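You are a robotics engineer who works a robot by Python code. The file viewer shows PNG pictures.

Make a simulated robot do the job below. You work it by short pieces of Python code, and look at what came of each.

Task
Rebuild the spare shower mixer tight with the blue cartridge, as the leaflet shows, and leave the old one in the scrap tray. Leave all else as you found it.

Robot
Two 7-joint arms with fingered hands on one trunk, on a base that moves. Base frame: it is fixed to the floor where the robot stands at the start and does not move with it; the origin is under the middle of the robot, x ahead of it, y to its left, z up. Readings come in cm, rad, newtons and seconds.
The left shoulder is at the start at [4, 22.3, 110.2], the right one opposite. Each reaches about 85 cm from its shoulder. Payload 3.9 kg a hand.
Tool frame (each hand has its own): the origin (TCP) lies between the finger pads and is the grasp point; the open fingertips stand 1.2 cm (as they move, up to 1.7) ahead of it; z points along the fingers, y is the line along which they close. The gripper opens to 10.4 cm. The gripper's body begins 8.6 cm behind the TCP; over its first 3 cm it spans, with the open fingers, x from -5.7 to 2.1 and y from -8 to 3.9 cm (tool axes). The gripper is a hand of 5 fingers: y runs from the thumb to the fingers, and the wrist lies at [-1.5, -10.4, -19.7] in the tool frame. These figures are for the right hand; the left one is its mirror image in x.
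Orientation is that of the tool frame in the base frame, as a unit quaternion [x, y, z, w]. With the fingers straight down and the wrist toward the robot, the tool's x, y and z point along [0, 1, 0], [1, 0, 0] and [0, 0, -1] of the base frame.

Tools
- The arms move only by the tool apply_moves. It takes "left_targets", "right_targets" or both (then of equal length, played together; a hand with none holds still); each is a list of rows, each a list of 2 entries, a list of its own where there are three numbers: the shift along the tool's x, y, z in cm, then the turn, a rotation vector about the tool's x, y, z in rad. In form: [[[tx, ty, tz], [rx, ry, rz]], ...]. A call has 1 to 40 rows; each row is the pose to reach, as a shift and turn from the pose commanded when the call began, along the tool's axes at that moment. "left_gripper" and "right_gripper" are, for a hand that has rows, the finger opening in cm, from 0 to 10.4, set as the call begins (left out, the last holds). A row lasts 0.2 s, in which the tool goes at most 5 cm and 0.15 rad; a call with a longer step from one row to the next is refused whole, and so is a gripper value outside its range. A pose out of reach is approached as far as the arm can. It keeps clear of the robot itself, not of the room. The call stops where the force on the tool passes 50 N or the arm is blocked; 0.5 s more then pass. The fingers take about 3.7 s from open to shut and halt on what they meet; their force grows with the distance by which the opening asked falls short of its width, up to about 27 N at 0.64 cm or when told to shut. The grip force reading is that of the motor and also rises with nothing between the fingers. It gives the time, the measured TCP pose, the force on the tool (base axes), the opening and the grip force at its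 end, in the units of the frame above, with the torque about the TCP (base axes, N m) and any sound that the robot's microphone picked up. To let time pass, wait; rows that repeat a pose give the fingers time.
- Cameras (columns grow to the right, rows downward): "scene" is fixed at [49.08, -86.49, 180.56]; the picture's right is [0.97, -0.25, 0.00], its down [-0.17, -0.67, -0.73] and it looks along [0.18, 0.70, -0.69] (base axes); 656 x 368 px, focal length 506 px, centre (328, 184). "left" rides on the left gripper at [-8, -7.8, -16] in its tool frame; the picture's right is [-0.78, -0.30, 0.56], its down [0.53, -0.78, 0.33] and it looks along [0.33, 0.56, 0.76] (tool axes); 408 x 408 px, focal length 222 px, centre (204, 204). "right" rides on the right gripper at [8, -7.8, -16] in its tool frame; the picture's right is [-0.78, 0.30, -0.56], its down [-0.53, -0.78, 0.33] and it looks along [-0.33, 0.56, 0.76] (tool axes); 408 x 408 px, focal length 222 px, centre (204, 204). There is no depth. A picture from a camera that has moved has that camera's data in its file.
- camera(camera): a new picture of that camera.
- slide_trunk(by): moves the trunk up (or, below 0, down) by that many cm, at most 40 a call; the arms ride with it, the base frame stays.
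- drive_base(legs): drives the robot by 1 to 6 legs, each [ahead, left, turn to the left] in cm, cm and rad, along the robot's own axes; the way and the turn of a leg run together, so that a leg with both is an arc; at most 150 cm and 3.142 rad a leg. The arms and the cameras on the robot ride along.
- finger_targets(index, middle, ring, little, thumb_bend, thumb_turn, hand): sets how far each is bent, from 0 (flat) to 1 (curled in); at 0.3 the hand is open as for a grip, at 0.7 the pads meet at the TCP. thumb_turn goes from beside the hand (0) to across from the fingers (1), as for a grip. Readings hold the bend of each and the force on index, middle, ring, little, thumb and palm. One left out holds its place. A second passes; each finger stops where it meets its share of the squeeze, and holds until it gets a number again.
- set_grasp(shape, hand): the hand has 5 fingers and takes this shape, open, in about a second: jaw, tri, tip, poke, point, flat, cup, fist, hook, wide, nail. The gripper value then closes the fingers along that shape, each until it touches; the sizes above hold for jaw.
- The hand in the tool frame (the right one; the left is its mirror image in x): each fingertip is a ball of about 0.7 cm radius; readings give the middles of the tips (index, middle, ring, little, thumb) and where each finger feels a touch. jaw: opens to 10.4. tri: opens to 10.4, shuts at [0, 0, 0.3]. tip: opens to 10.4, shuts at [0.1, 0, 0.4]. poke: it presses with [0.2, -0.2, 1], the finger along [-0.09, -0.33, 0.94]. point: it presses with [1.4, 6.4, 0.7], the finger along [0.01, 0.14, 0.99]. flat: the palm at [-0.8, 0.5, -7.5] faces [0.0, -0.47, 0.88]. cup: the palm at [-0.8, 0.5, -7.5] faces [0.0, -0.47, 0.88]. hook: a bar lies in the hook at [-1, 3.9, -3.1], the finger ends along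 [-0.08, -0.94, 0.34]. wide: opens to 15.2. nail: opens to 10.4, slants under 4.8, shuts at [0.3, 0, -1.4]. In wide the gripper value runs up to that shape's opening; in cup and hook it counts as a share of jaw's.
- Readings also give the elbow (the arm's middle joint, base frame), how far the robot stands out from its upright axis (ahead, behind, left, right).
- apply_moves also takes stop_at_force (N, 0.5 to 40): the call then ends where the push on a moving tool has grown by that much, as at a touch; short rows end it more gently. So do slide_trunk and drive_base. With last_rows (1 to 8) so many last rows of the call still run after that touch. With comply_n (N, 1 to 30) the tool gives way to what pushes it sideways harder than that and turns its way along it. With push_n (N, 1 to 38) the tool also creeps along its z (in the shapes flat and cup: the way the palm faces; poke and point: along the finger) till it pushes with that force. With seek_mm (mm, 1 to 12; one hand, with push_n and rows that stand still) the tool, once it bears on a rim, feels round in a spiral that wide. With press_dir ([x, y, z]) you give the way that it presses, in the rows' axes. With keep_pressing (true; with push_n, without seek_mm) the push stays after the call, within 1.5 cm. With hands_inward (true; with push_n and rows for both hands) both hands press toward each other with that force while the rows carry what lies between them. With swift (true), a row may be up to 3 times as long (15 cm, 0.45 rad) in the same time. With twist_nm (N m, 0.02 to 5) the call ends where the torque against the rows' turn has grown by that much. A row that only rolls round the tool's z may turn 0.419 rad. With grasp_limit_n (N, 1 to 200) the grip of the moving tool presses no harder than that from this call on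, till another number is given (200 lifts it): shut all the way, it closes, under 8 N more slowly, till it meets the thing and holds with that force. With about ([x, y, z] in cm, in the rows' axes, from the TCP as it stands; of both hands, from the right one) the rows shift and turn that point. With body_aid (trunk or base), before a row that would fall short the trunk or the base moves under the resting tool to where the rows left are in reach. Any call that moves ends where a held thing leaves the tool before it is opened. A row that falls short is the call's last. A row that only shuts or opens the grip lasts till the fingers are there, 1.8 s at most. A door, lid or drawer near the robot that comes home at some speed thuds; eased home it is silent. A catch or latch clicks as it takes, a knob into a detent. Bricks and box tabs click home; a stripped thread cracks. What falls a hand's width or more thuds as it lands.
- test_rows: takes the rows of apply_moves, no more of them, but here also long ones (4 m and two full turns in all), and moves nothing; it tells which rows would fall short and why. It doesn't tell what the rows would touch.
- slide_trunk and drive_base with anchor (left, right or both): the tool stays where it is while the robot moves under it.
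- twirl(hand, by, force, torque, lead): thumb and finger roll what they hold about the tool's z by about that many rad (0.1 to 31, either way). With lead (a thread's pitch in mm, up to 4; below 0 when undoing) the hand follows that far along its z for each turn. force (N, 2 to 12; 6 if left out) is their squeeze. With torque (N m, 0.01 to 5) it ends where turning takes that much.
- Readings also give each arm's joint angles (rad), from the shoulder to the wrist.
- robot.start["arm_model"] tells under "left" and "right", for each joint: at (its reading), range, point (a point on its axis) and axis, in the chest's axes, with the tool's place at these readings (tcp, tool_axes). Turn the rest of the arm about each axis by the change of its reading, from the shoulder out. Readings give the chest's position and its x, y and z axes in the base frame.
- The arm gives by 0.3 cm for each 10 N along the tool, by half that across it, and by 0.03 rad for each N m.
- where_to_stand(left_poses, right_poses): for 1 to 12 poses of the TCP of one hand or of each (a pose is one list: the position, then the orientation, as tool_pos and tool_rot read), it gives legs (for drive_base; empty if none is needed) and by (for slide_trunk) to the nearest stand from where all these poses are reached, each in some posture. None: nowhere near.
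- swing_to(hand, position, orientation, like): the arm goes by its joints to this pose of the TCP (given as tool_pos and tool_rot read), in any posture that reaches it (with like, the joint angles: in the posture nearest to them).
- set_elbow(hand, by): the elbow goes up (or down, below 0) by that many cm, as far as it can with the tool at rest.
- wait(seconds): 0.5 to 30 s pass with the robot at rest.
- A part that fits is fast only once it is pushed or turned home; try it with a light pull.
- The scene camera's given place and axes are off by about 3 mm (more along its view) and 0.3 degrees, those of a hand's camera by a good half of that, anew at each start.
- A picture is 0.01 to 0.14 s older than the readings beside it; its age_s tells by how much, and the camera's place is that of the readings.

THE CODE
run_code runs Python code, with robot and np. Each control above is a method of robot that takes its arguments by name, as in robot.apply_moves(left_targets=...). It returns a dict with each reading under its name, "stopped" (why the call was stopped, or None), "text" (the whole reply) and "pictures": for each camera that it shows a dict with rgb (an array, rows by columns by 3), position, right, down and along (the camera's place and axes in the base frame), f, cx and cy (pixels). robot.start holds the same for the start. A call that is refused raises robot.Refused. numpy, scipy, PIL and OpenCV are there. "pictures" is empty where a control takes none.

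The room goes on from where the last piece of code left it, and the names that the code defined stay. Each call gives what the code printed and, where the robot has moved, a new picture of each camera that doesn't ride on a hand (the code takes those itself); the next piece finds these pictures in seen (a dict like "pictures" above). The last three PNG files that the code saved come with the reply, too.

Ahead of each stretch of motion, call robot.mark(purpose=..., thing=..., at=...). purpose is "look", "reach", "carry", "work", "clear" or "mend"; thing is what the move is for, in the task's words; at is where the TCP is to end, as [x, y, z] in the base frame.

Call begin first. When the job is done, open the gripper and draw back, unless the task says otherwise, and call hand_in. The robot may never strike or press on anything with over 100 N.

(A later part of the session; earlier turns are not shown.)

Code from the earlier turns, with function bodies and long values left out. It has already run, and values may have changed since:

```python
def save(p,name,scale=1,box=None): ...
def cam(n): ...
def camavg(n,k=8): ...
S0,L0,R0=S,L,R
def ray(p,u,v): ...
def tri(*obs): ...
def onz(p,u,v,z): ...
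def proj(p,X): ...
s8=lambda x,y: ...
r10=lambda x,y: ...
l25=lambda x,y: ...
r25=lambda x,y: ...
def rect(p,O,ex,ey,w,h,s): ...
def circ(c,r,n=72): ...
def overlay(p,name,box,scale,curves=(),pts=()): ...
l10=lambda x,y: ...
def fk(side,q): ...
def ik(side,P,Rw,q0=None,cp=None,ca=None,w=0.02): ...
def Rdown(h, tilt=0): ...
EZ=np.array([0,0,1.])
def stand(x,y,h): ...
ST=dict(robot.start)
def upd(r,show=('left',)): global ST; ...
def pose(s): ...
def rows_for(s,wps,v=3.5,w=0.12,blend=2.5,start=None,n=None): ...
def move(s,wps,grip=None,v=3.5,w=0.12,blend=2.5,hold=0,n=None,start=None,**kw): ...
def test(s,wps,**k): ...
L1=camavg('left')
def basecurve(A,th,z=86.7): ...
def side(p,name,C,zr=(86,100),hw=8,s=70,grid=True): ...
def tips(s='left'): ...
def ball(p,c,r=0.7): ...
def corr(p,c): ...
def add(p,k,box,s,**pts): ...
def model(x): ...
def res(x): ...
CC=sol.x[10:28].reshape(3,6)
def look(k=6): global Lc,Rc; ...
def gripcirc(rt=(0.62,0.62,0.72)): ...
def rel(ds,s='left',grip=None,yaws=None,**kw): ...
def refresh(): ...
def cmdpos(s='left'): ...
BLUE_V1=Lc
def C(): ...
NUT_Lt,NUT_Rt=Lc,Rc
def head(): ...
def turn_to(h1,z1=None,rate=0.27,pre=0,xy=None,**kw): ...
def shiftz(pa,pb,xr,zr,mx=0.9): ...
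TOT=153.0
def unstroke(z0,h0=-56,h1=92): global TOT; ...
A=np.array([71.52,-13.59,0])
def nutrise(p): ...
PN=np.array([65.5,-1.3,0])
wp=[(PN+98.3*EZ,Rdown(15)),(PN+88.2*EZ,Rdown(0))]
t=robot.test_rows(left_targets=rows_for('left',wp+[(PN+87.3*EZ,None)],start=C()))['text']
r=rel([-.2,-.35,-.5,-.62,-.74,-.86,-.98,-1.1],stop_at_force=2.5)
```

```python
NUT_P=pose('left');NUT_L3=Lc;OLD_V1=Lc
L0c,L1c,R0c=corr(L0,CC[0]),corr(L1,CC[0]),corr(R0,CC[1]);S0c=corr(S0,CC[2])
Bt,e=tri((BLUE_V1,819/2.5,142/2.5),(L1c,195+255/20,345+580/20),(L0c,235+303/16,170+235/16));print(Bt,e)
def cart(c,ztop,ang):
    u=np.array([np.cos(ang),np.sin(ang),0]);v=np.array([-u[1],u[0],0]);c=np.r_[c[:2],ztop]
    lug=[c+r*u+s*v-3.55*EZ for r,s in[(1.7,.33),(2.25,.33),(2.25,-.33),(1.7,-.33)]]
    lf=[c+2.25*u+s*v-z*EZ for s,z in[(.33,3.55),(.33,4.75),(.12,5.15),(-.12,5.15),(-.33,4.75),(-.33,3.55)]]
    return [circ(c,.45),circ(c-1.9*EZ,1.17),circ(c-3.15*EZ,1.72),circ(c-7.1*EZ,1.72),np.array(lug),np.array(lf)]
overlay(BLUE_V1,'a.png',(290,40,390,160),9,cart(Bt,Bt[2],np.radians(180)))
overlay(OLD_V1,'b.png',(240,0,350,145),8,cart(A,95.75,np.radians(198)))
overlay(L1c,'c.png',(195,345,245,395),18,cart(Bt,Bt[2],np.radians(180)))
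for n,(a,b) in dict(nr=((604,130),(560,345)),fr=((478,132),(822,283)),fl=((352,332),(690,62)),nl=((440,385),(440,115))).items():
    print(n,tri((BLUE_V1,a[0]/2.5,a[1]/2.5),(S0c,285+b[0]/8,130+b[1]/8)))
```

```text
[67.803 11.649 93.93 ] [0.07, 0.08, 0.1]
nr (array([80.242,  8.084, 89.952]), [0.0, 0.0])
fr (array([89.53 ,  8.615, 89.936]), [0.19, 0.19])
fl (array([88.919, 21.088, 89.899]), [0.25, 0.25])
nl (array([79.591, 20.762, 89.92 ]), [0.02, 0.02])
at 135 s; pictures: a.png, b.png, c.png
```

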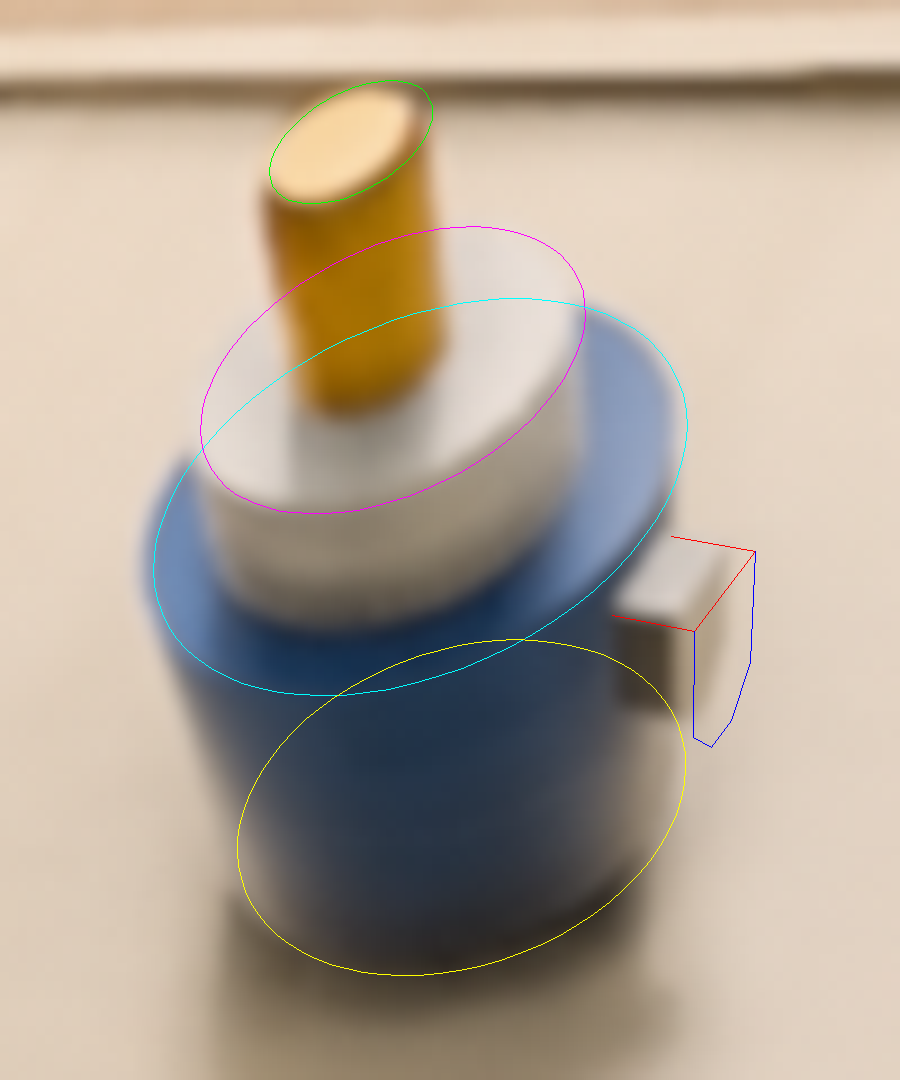

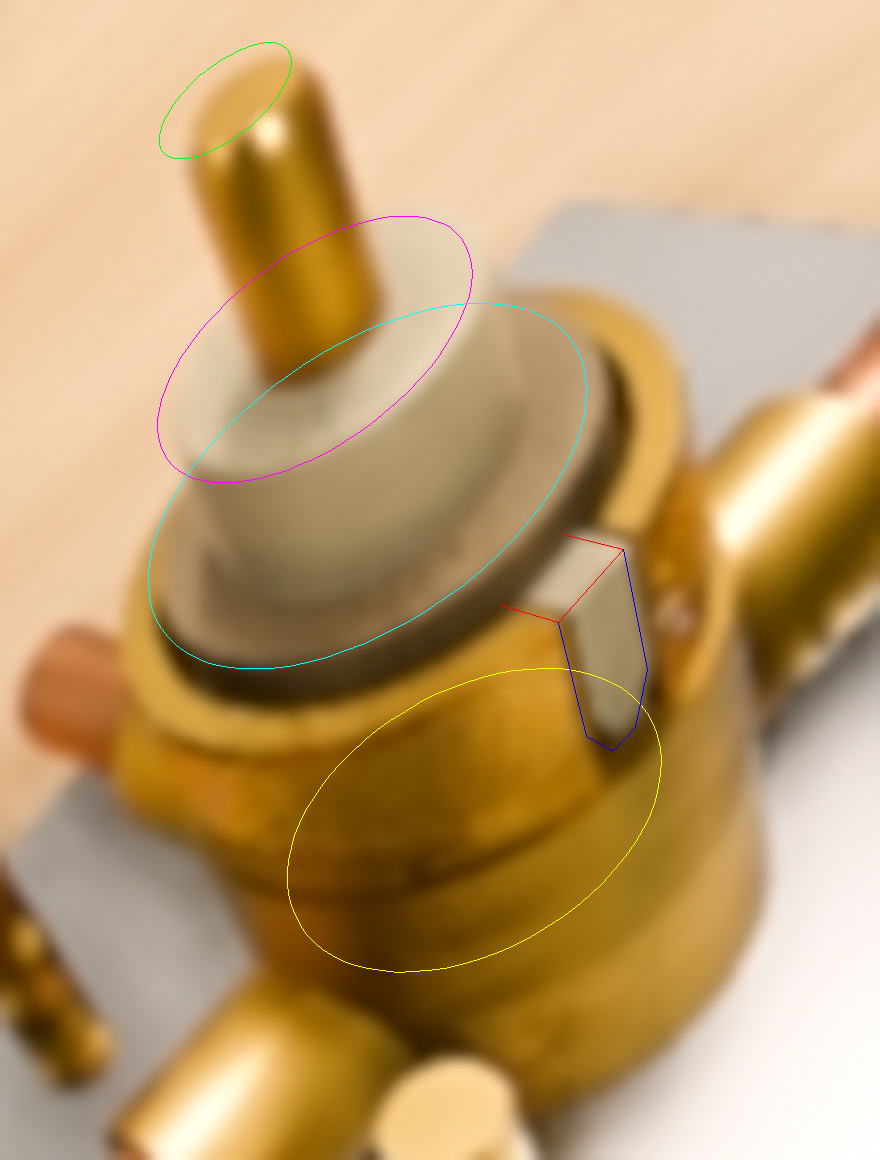

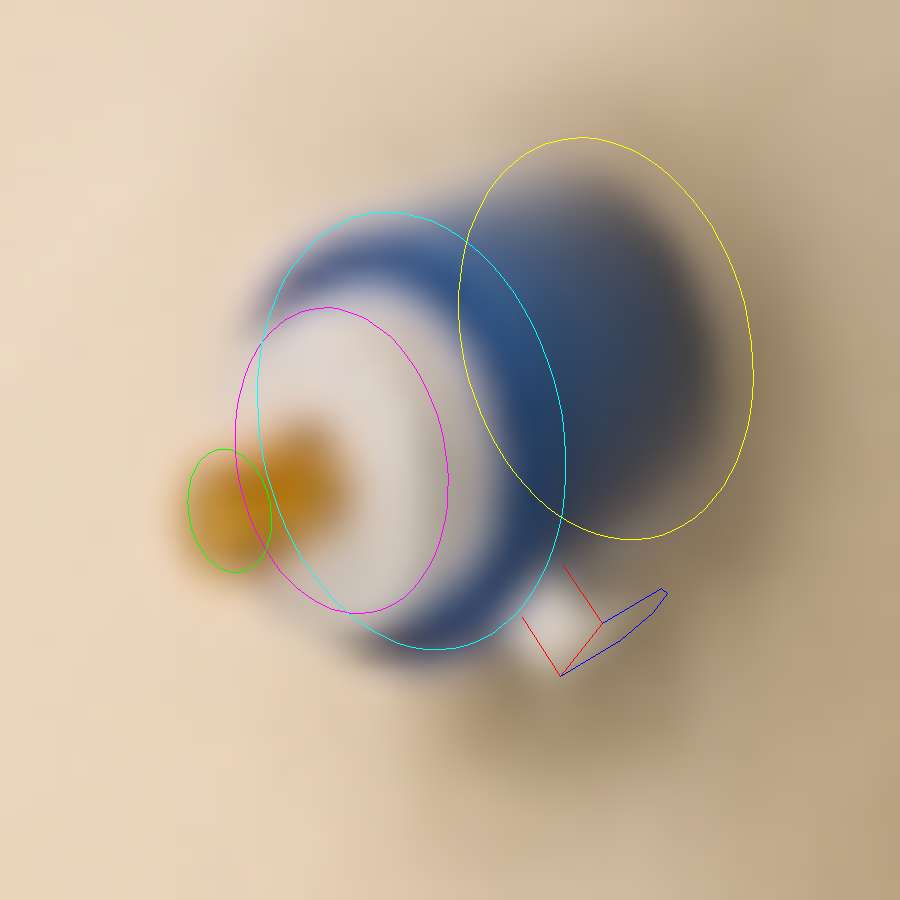

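```python
robot.mark(purpose='clear',thing='brass nut of the mixer',at=[65.6,-1.4,96])
r=rel([0],grip=6.0)
look();NUT_L4=Lc;NUT_P2=pose('left')
robot.mark(purpose='reach',thing='old cartridge',at=[71.5,-13.58,93.65])
A=np.array([71.5,-13.58,0])
P0=cmdpos()
r=move('left',[(np.r_[P0[:2],97.5],Rdown(-2)),(A+98.8*EZ,Rdown(-15)),(A+96.3*EZ,None)],v=3.0,blend=2.5,start=C())
look();OLD_L0=Lc
r=move('left',[(A+93.65*EZ,Rdown(-15))],grip=3.4,v=1.0,start=C())
look();OLD_L1=Lc
overlay(Lc,'l.png',(165,195,285,300),9,cart(A,95.75,np.radians(198)));side(Rc,'r.png',A,(86,100),7,75)
```

```text
t 136.5 stopped: None
left pos [65.65 -1.37 87.6 ] head 0.6 z [-0.003 -0.009 -1.   ] F [0.8, 0.0, -0.1] T [-0.01, 0.0, 0.02] w 6.11 g 0.0 ff [0.0, 0.0, 0.1, 0.0, 0.1, 0.0]
   left_mean force : [0.09, -0.1, -0.04]
   right_mean force : [-1.35, -1.04, 9.97]
   right_still pressing with : 10
   right_touch : [[0.17, 0.14, 0.71], None, None, None, None]
   left joints allow a turn about the tool's z of : [1.047, -4.887]
t 139.0 stopped: None
left pos [ 71.37 -13.7   96.2 ] head -15.2 z [ 0.002  0.007 -1.   ] F [-0.5, 0.2, 0.3] T [-0.01, -0.01, -0.01] w 6.04 g 0.0 ff [0.0, 0.1, 0.0, 0.1, 0.0, 0.0]
   right_still pressing with : 10
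   right_touch : [[0.22, 0.12, 0.72], None, None, None, None]
   left joints allow a turn about the tool's z of : [0.873, -2.094]
t 140.3 stopped: None
left pos [ 71.62 -13.65  93.62] head -15.1 z [ 0.004 -0.005 -1.   ] F [0.5, 0.1, -0.3] T [-0.02, 0.02, 0.0] w 3.35 g 0.0 ff [0.1, 0.1, 0.1, 0.0, 0.0, 0.0]
   right_still pressing with : 10
   right_touch : [[0.21, 0.09, 0.69], None, None, None, None]
   left joints allow a turn about the tool's z of : [0.873, -2.269]
at 140 s; pictures: scene, l.png, r.png
```

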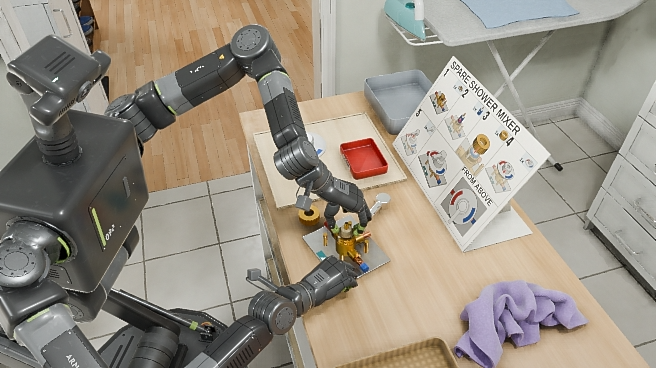

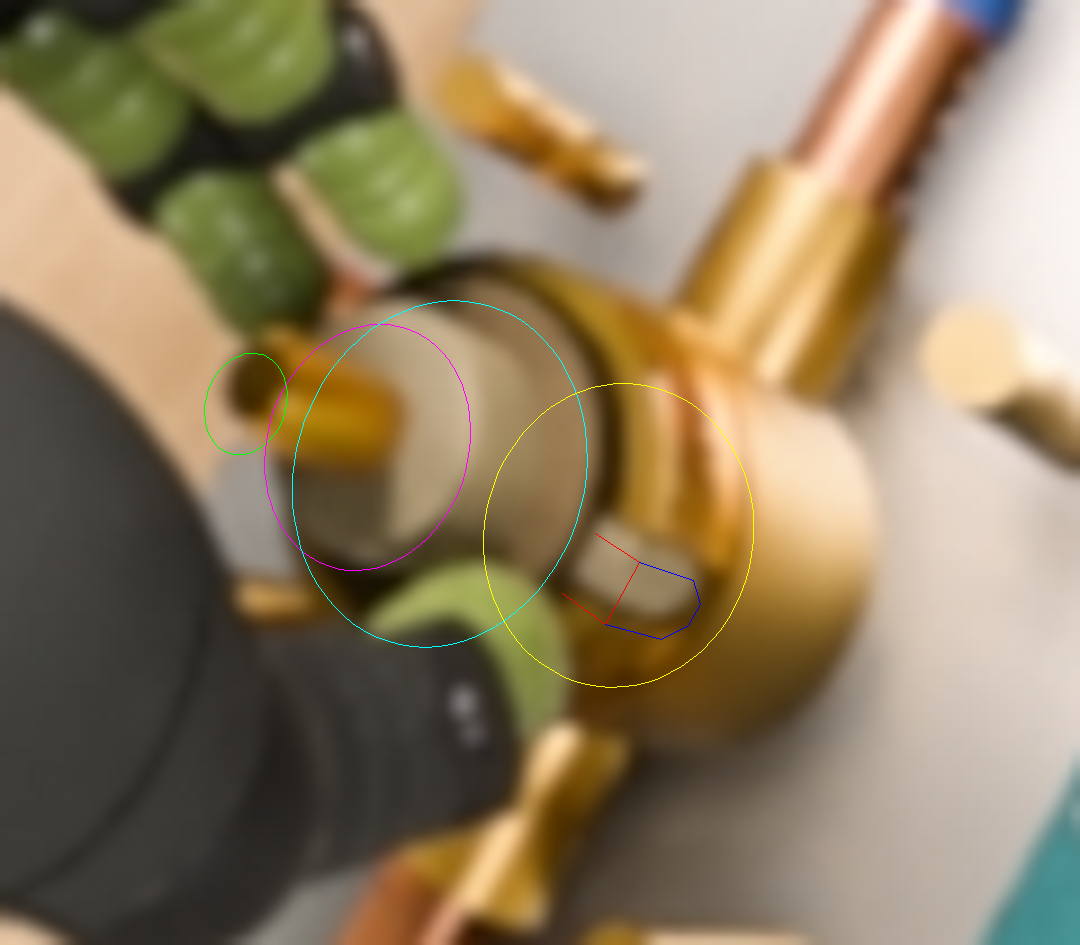

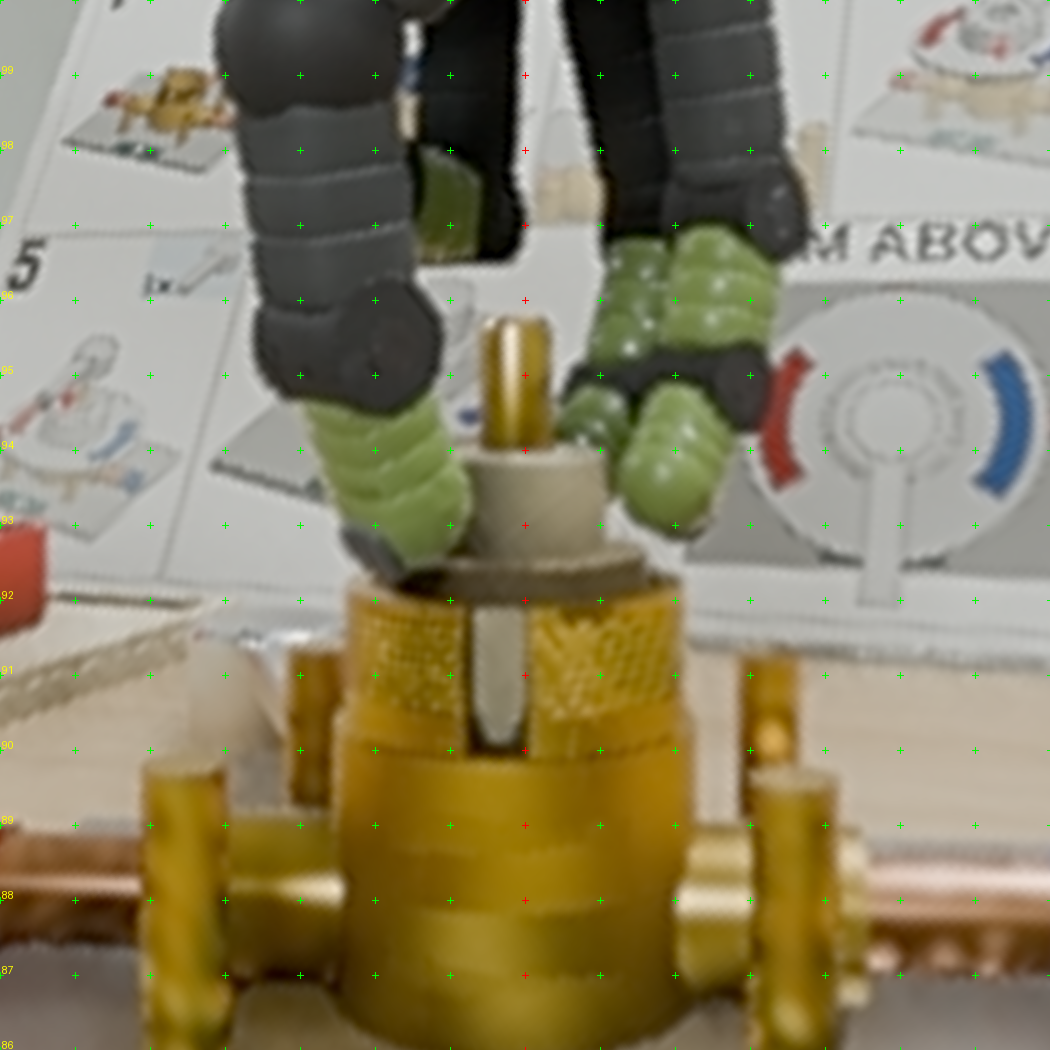

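```python
r=rel([0],grip=0,grasp_limit_n=18)
gripcirc();look();OLD_G=pose('left');OLD_C=cmdpos();OLD_L,OLD_R=Lc,Rc;print('cmd',OLD_C)
overlay(Lc,'a.png',(165,195,285,300),9)
assert ST['left_grip_force']>12 and min(ST['left_finger forces'][0],ST['left_finger forces'][1])>4
robot.mark(purpose='work',thing='old cartridge (pull it out)',at=[71.5,-13.58,98.6])
r=rel([.15,.3,.5,.8,1.2,1.7,2.2,2.7,3.2,3.7,4.2,4.7,5.0],stop_at_force=14)
gripcirc();look();OLD_L2,OLD_R2=Lc,Rc
overlay(Lc,'l.png',(165,195,285,300),9);side(Rc,'r.png',A,(87,101),7,75)
```

```text
t 142.0 stopped: None
left pos [ 71.5  -13.66  93.77] head -15.1 z [ 0.004 -0.002 -1.   ] F [1.1, -0.6, 1.4] T [-0.01, -0.12, -0.01] w 1.92 g 17.1 ff [5.2, 7.4, 0.1, 0.0, 10.9, 0.1]
   left_mean force : [0.41, -0.14, 0.48]
   left_touch : [[-0.5, 1.41, 1.0], [0.45, 1.63, 1.25], None, None, [0.11, -1.23, 0.26]]
   right_mean force : [-1.21, -0.93, 9.79]
   right_still pressing with : 10
   right_touch : [[0.15, 0.12, 0.66], None, None, None, None]
   left joints allow a turn about the tool's z of : [0.873, -2.269]
tips [[-0.87, 1.43, 0.35], [0.98, 1.8, 0.45], [0.04, -1.63, 0.24]] centre(tool) [0.341 0.183] r 1.12 base [ 71.767 -13.379  93.421]
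cmd [ 71.513 -13.62   93.695]
t 145.1 stopped: None
left pos [ 71.45 -13.73  98.65] head -15.1 z [ 0.  0. -1.] F [-0.4, -0.3, -0.1] T [0.0, -0.01, -0.01] w 1.53 g 18.1 ff [10.3, 7.9, 0.1, 0.0, 16.7, 0.0]
   left_touch : [[-0.72, 0.99, 0.52], [0.63, 1.09, 0.27], None, None, [0.05, -1.11, 0.26]]
   right_still pressing with : 10
   right_touch : [[0.12, 0.1, 0.69], None, None, None, None]
   left joints allow a turn about the tool's z of : [0.873, -2.094]
tips [[-0.92, 1.36, 0.49], [0.95, 1.55, 0.32], [0.02, -1.65, 0.32]] centre(tool) [0.153 0.1  ] r 1.03 base [ 71.586 -13.609  98.3  ]
at 145 s; pictures: scene, a.png, l.png, r.png
```

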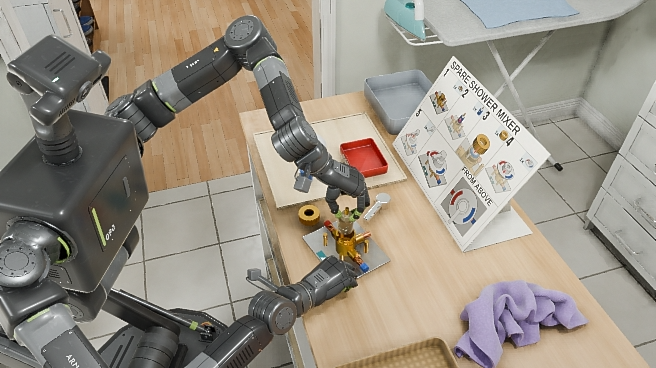

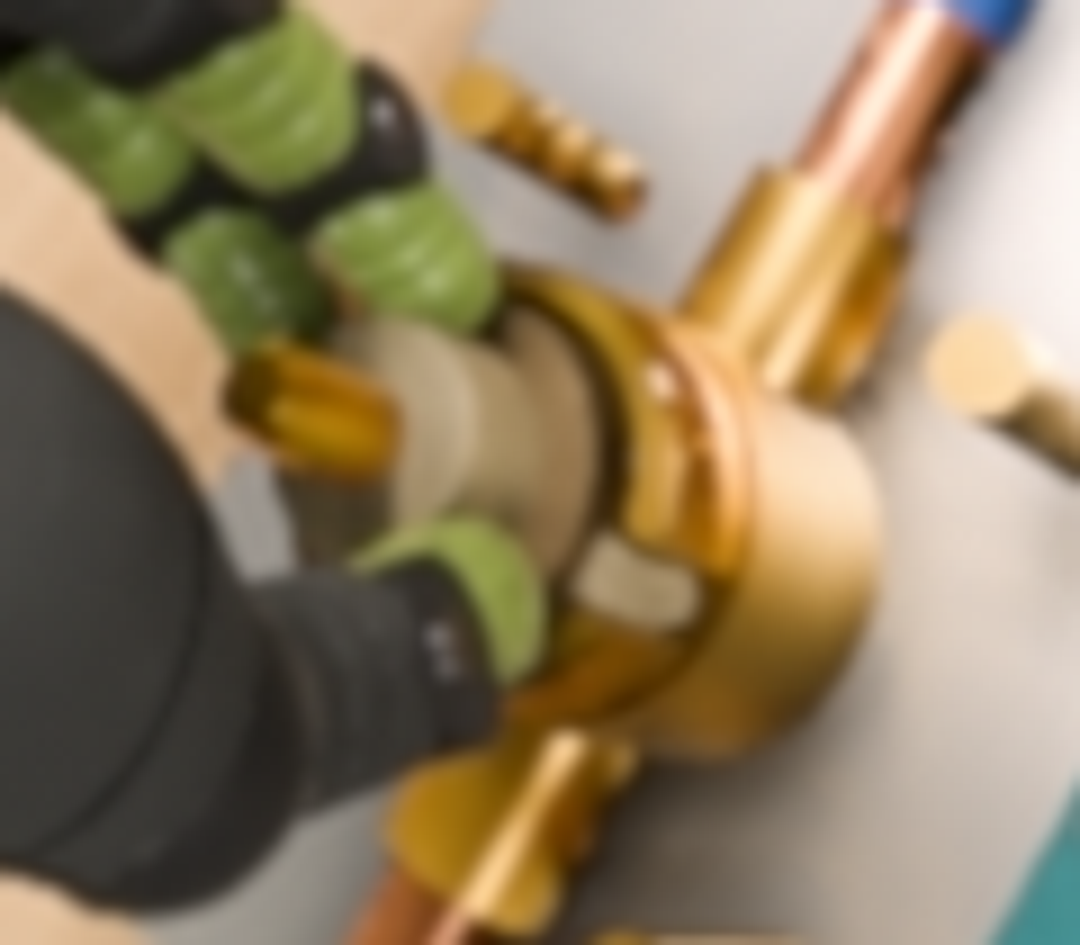

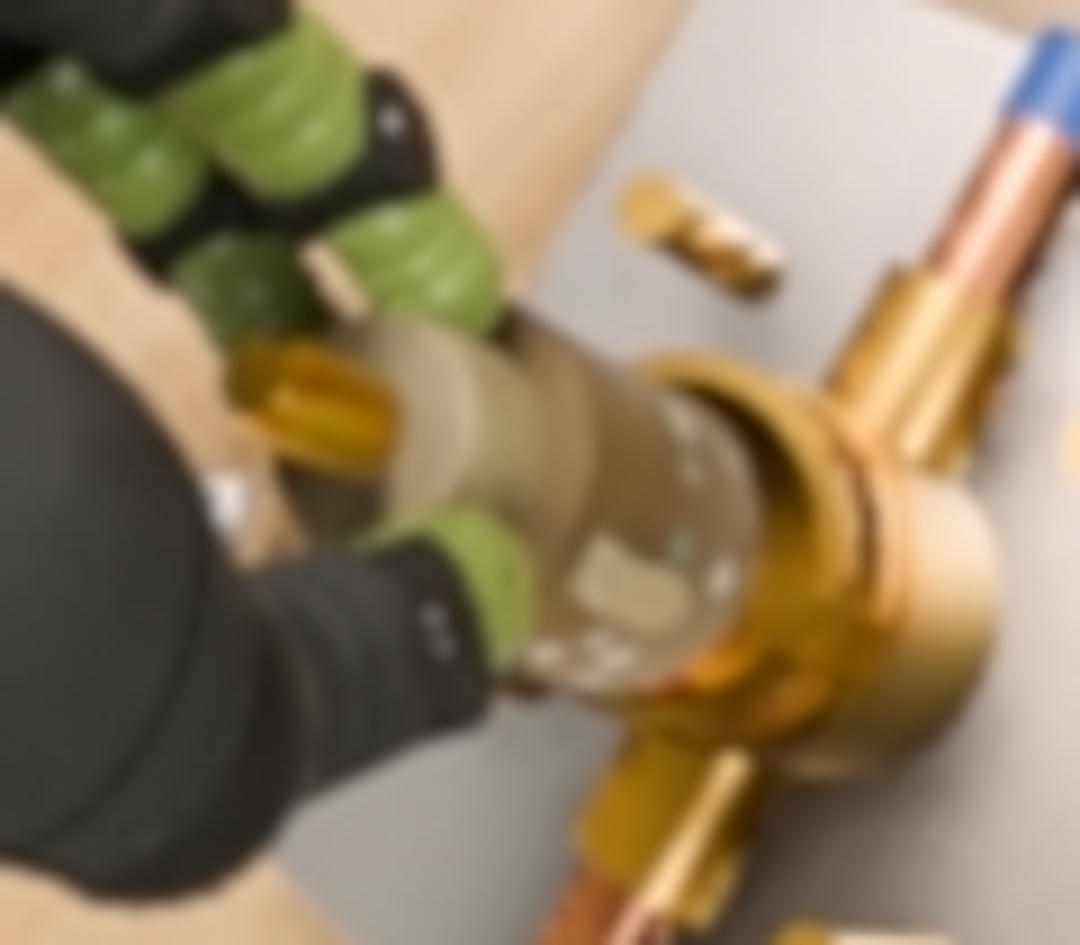

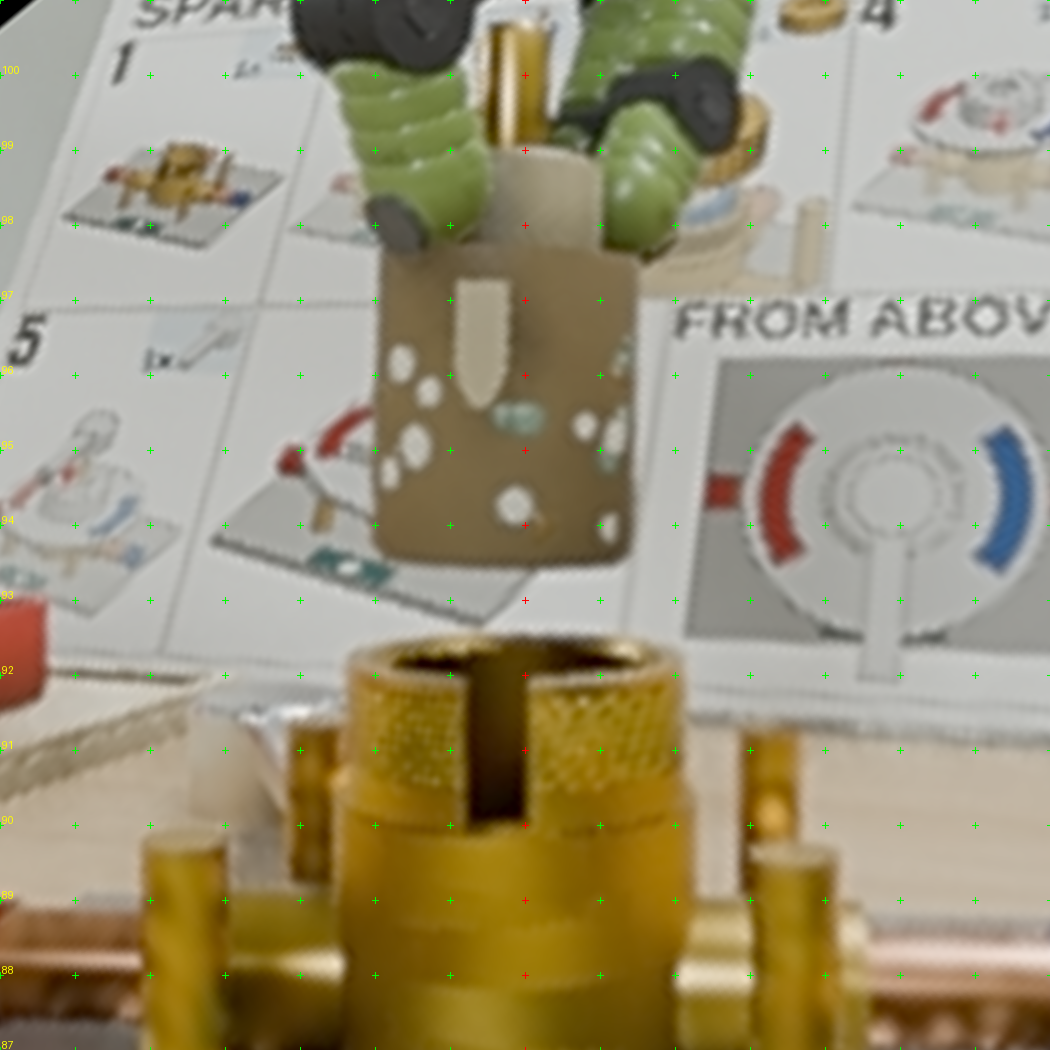

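```python
PS=np.array([84.4,14.6,0])
wp=[(A+99.3*EZ+[1.5,3,0],Rdown(-16)),(PS+99*EZ,Rdown(-22)),(PS+93.0*EZ,None)]
t=robot.test_rows(left_targets=rows_for('left',wp+[(PS+91.9*EZ,None)],start=C()))['text'];print(t)
assert t.startswith('every row')
robot.mark(purpose='carry',thing='old cartridge',at=[84.4,14.6,92.3])
r=move('left',wp,v=3.5,start=C())
r=rel([-.2,-.35,-.5,-.62,-.74,-.86,-.98,-1.1,-1.22],stop_at_force=2.0)
gripcirc();look();save(Lc,'l.png',2.5)
```

```text
every row is in reach
left fingertips at the last pose, as now bent (base frame): [[85.4, 13.3, 91.4], [86.2, 14.9, 91.5], [85.1, 17.1, 98.4], [85.3, 18.3, 98.8], [83.0, 15.2, 91.5]]
t 148.8 stopped: None
left pos [84.47 14.7  92.97] head -22.2 z [ 0.003 -0.001 -1.   ] F [0.3, 0.1, 0.0] T [0.0, 0.02, -0.05] w 1.64 g 12.2 ff [7.1, 4.7, 0.1, 0.0, 11.2, 0.0]
   left_touch : [[-0.66, 1.02, 0.57], [0.79, 1.01, 0.3], None, None, [0.13, -1.23, 0.36]]
   right_still pressing with : 10
   right_touch : [[0.16, 0.11, 0.77], None, None, None, None]
   left joints allow a turn about the tool's z of : [0.175, -2.618]
t 150.6 stopped: stopped in row 6 (left hand): the force on the tool changed by as much as was asked; the commanded pose now lies on the row's line, as far along as the tool got
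left pos [84.55 14.63 92.37] head -22.2 z [ 0.003 -0.001 -1.   ] F [0.1, 0.1, 1.2] T [0.0, -0.01, 0.01] w 1.65 g 12.4 ff [7.7, 4.7, 0.0, 0.0, 11.5, 0.0]
   left_touch : [[-0.72, 1.02, 0.49], [0.75, 1.04, 0.29], None, None, [0.1, -1.17, 0.22]]
   right_still pressing with : 10
   right_touch : [[0.18, 0.11, 0.67], None, None, None, None]
   left joints allow a turn about the tool's z of : [0.175, -2.618]
   stopped in row 6 (left hand) : the force on the tool changed by as much as was asked; the commanded pose now lies on the row's line, as far along as the tool got
tips [[-0.92, 1.36, 0.49], [0.95, 1.55, 0.32], [0.05, -1.65, 0.24]] centre(tool) [0.153 0.101] r 1.03 base [84.702 14.733 92.02 ]
at 151 s; pictures: scene, l.png
```

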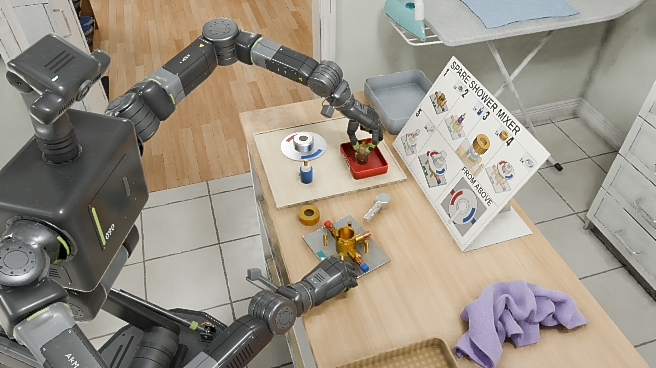

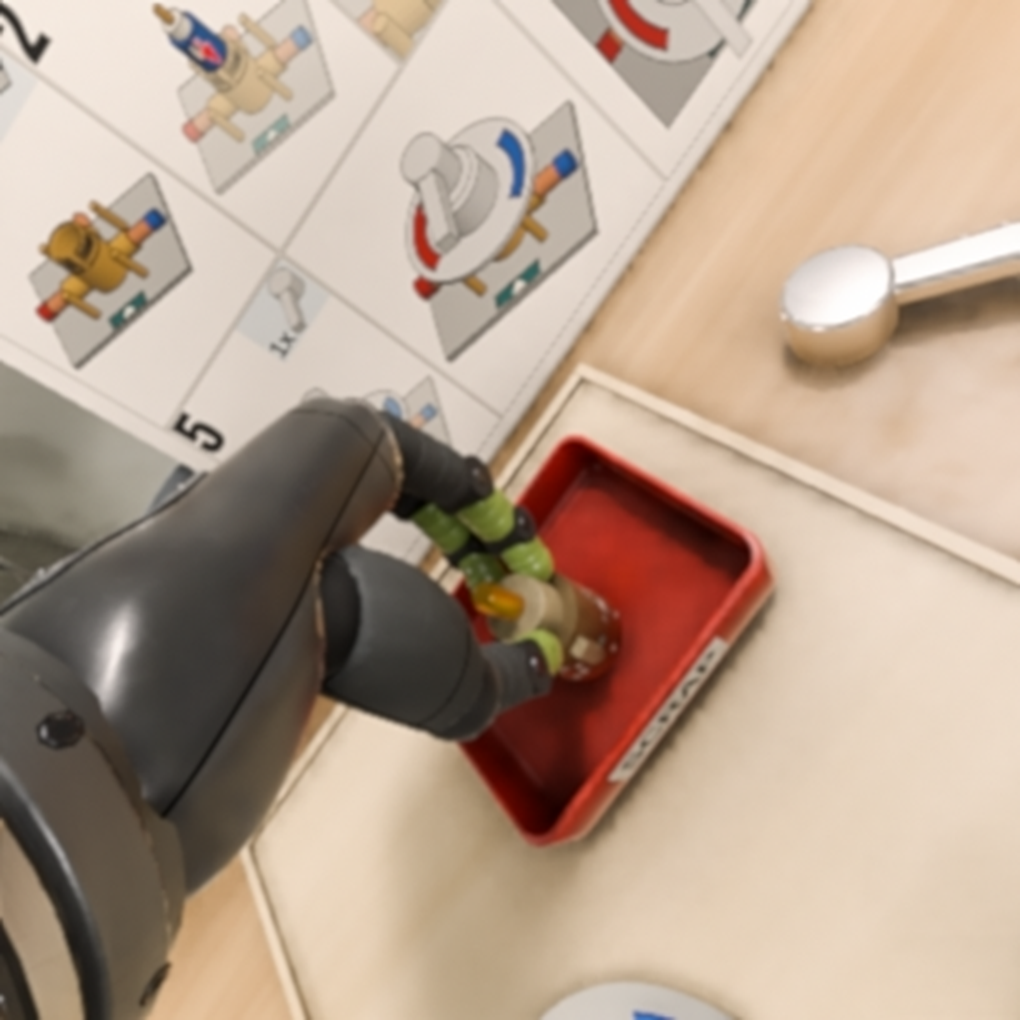

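```python
robot.mark(purpose='clear',thing='old cartridge',at=[84.5,14.6,97])
r=rel([0],grip=4.0)
B=np.array([67.85,11.68,0])
robot.mark(purpose='reach',thing='blue cartridge',at=[67.85,11.68,92.0])
P0=cmdpos()
wp=[(np.r_[P0[:2],98],Rdown(-23)),(B+97.8*EZ,Rdown(-34)),(B+94.0*EZ,None)]
t=robot.test_rows(left_targets=rows_for('left',wp+[(B+91.9*EZ,None)],start=C()))['text'];print(t)
assert t.startswith('every row')
r=move('left',wp,v=2.8,blend=2,start=C())
look();BL_L0=Lc;print(cmdpos())
overlay(Lc,'l.png',(165,195,285,300),9,cart(B,93.93,np.radians(179)))
```

```text
t 152.3 stopped: None
left pos [84.56 14.63 92.35] head -22.2 z [ 0.003 -0.001 -1.   ] F [-0.3, 0.8, 0.3] T [-0.01, -0.01, -0.01] w 3.95 g 0.0 ff [0.0, 0.0, 0.1, 0.1, 0.0, 0.0]
   left_mean force : [0.11, -0.28, 0.23]
   right_mean force : [-1.87, -1.93, 9.85]
   right_still pressing with : 10
   right_touch : [[0.12, 0.11, 0.74], None, None, None, None]
   left joints allow a turn about the tool's z of : [0.175, -2.618]
every row is in reach
left fingertips at the last pose, as now bent (base frame): [[69.5, 9.4, 91.5], [70.6, 10.9, 91.5], [68.8, 14.1, 97.6], [69.1, 15.1, 98.1], [65.5, 13.2, 91.6]]
t 155.5 stopped: None
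left pos [67.79 11.76 94.  ] head -33.8 z [ 0.002 -0.008 -1.   ] F [0.7, 0.0, 0.0] T [-0.04, -0.01, -0.03] w 4.0 g 0.1 ff [0.0, 0.0, 0.0, 0.0, 0.1, 0.0]
   right_still pressing with : 10
   right_touch : [[0.17, 0.05, 0.71], None, None, None, None]
   left joints allow a turn about the tool's z of : [0.175, -5.76]
[67.846 11.633 94.032]
at 156 s; pictures: scene, l.png
```

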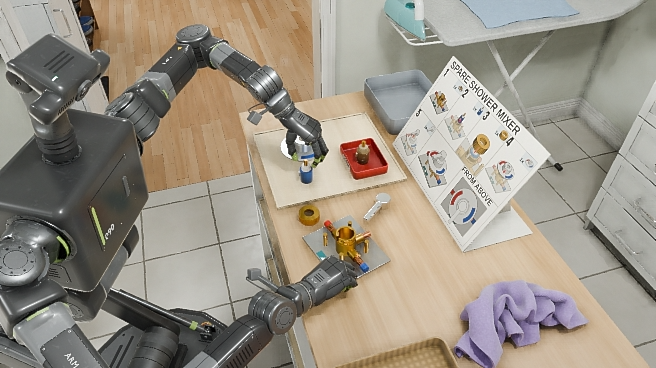

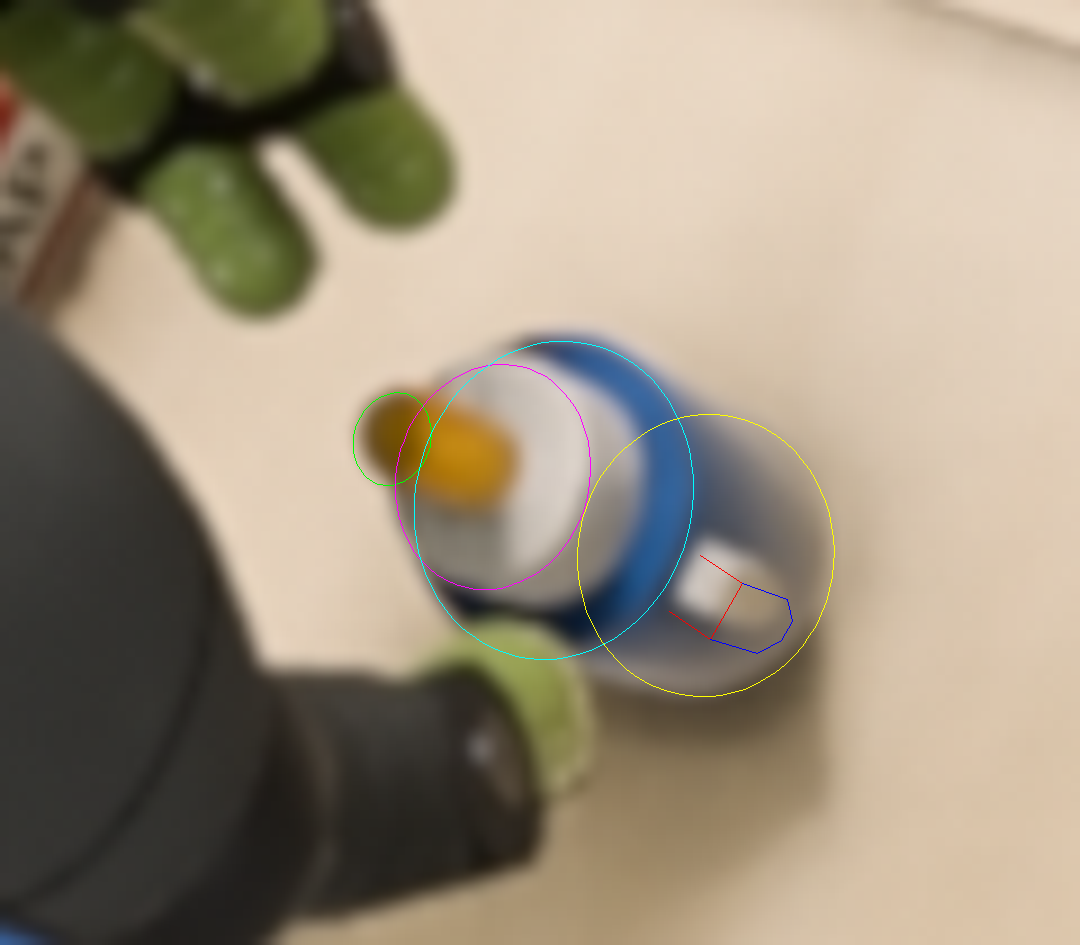

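```python
r=rel([[.05,-.03,-.7],[.1,-.07,-1.5],[.1,-.07,-2.0]],grip=3.2)
look();BL_L1=Lc
overlay(Lc,'a.png',(165,195,285,300),9)
r=rel([0],grip=0,grasp_limit_n=12)
gripcirc();look();BL_L2=Lc;BL_G=pose('left');print(cmdpos())
overlay(Lc,'l.png',(165,195,285,300),9)
```

```text
t 156.6 stopped: None
left pos [67.84 11.58 91.83] head -33.8 z [ 0.002 -0.008 -1.   ] F [-0.4, -0.3, -0.3] T [0.01, -0.04, 0.01] w 3.3 g 0.0 ff [0.0, 0.0, 0.0, 0.0, 0.1, 0.0]
   right_still pressing with : 10
   right_touch : [[0.11, 0.08, 0.66], None, None, None, None]
   left joints allow a turn about the tool's z of : [0.175, -5.76]
t 158.3 stopped: None
left pos [67.85 11.58 91.86] head -33.8 z [ 0.003 -0.01  -1.   ] F [-0.1, -0.2, 0.5] T [-0.01, -0.03, 0.0] w 1.77 g 8.8 ff [4.5, 3.7, 0.1, 0.1, 7.6, 0.0]
   left_mean force : [-0.03, -0.23, 0.26]
   left_touch : [[-0.55, 1.02, 0.47], [0.64, 0.94, 0.35], None, None, [0.12, -1.19, 0.28]]
   right_mean force : [-1.77, -1.79, 9.47]
   right_still pressing with : 10
   right_touch : [[0.21, 0.11, 0.72], None, None, None, None]
   left joints allow a turn about the tool's z of : [0.175, -5.76]
tips [[-0.92, 1.39, 0.43], [0.98, 1.53, 0.29], [0.02, -1.69, 0.31]] centre(tool) [0.131 0.084] r 1.06 base [67.994 11.639 91.51 ]
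[67.951 11.539 92.025]
at 158 s; pictures: scene, a.png, l.png
```

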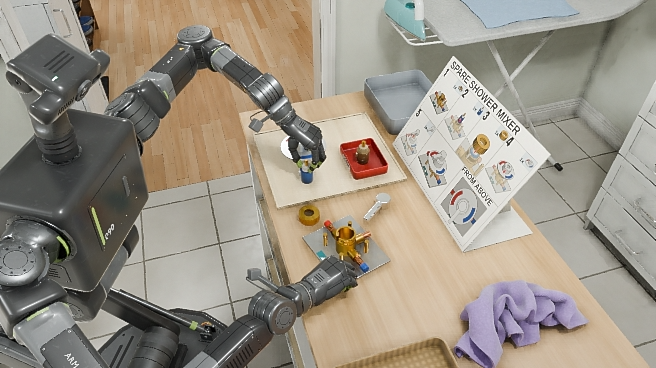

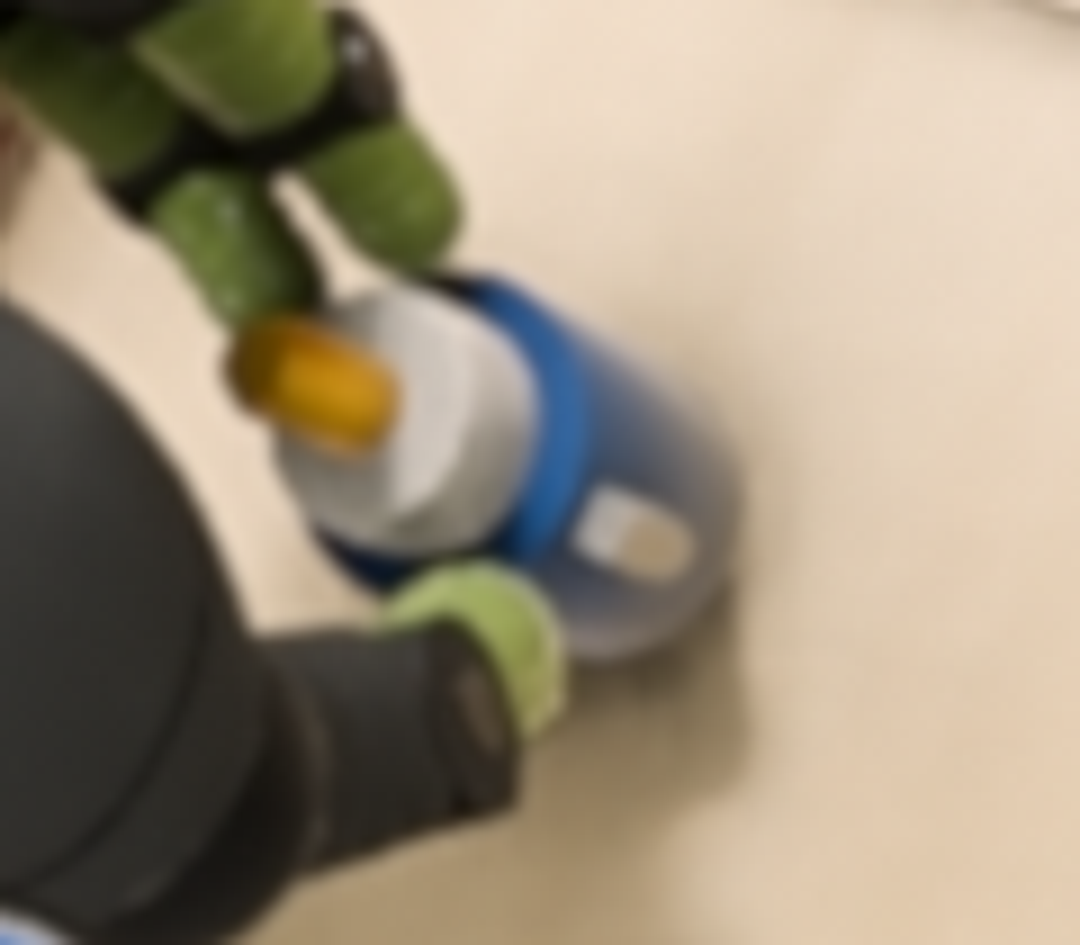

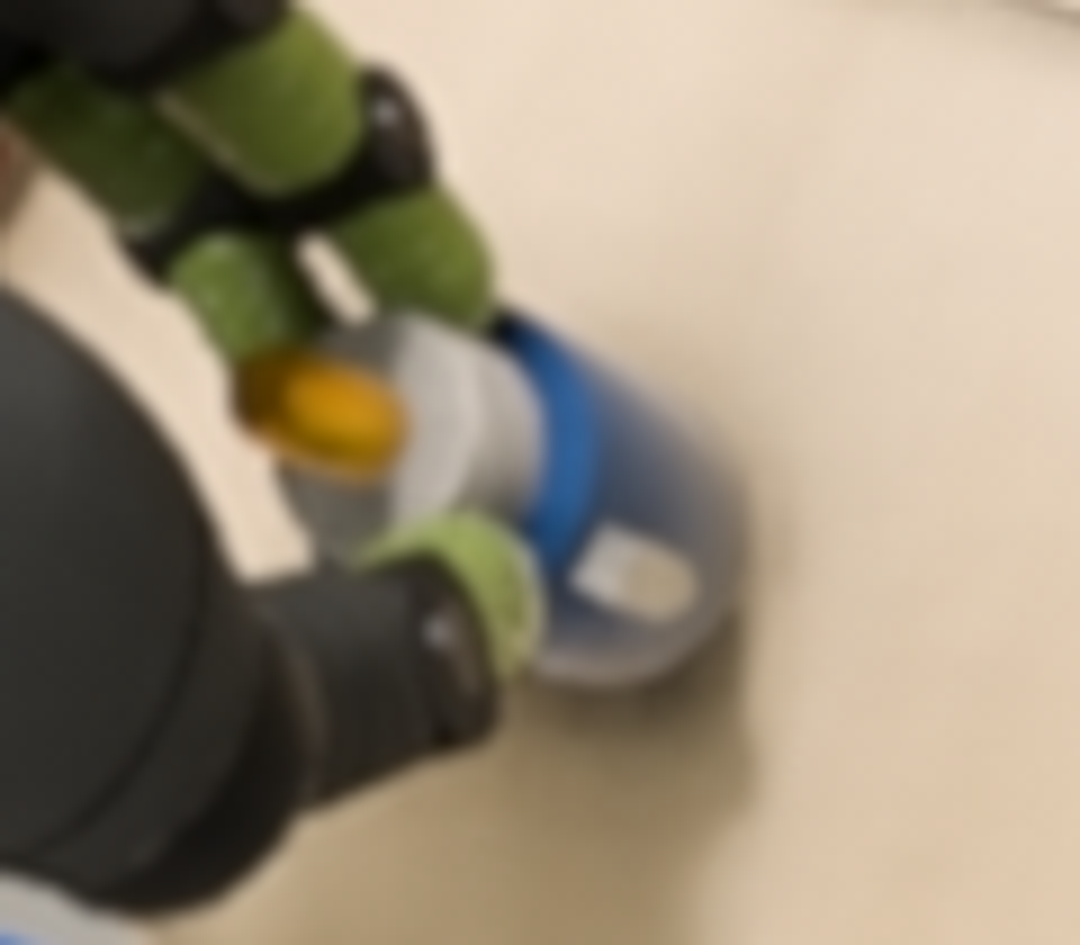

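```python
robot.mark(purpose='carry',thing='blue cartridge',at=[71.5,-13.63,93.7])
P0=cmdpos();AT=np.array([71.52,-13.64,0])
r=move('left',[(np.r_[P0[:2],99],Rdown(-33)),(AT+100*EZ,Rdown(-15)),(AT+98.0*EZ,None)],v=3.2,blend=2.5,start=C())
gripcirc();look();print(cmdpos())
overlay(Lc,'l.png',(165,195,285,300),9);side(Rc,'r.png',A,(87,101),7,75)
```

```text
t 161.8 stopped: None
left pos [ 71.53 -13.51  98.04] head -15.3 z [-0.005  0.006 -1.   ] F [0.3, -0.2, -0.7] T [-0.01, 0.01, 0.01] w 1.71 g 12.2 ff [4.7, 5.2, 0.0, 0.1, 10.2, 0.0]
   left_touch : [[-0.6, 0.97, 0.4], [0.71, 1.04, 0.38], None, None, [0.12, -1.1, 0.29]]
   right_still pressing with : 10
   right_touch : [[0.17, 0.15, 0.69], None, None, None, None]
   left joints allow a turn about the tool's z of : [0.873, -2.094]
tips [[-1.0, 1.34, 0.36], [0.91, 1.4, 0.37], [0.02, -1.69, 0.31]] centre(tool) [-0.003  0.044] r 1.01 base [ 71.57  -13.523  97.69 ]
[ 71.519 -13.661  97.748]
at 162 s; pictures: scene, l.png, r.png
```

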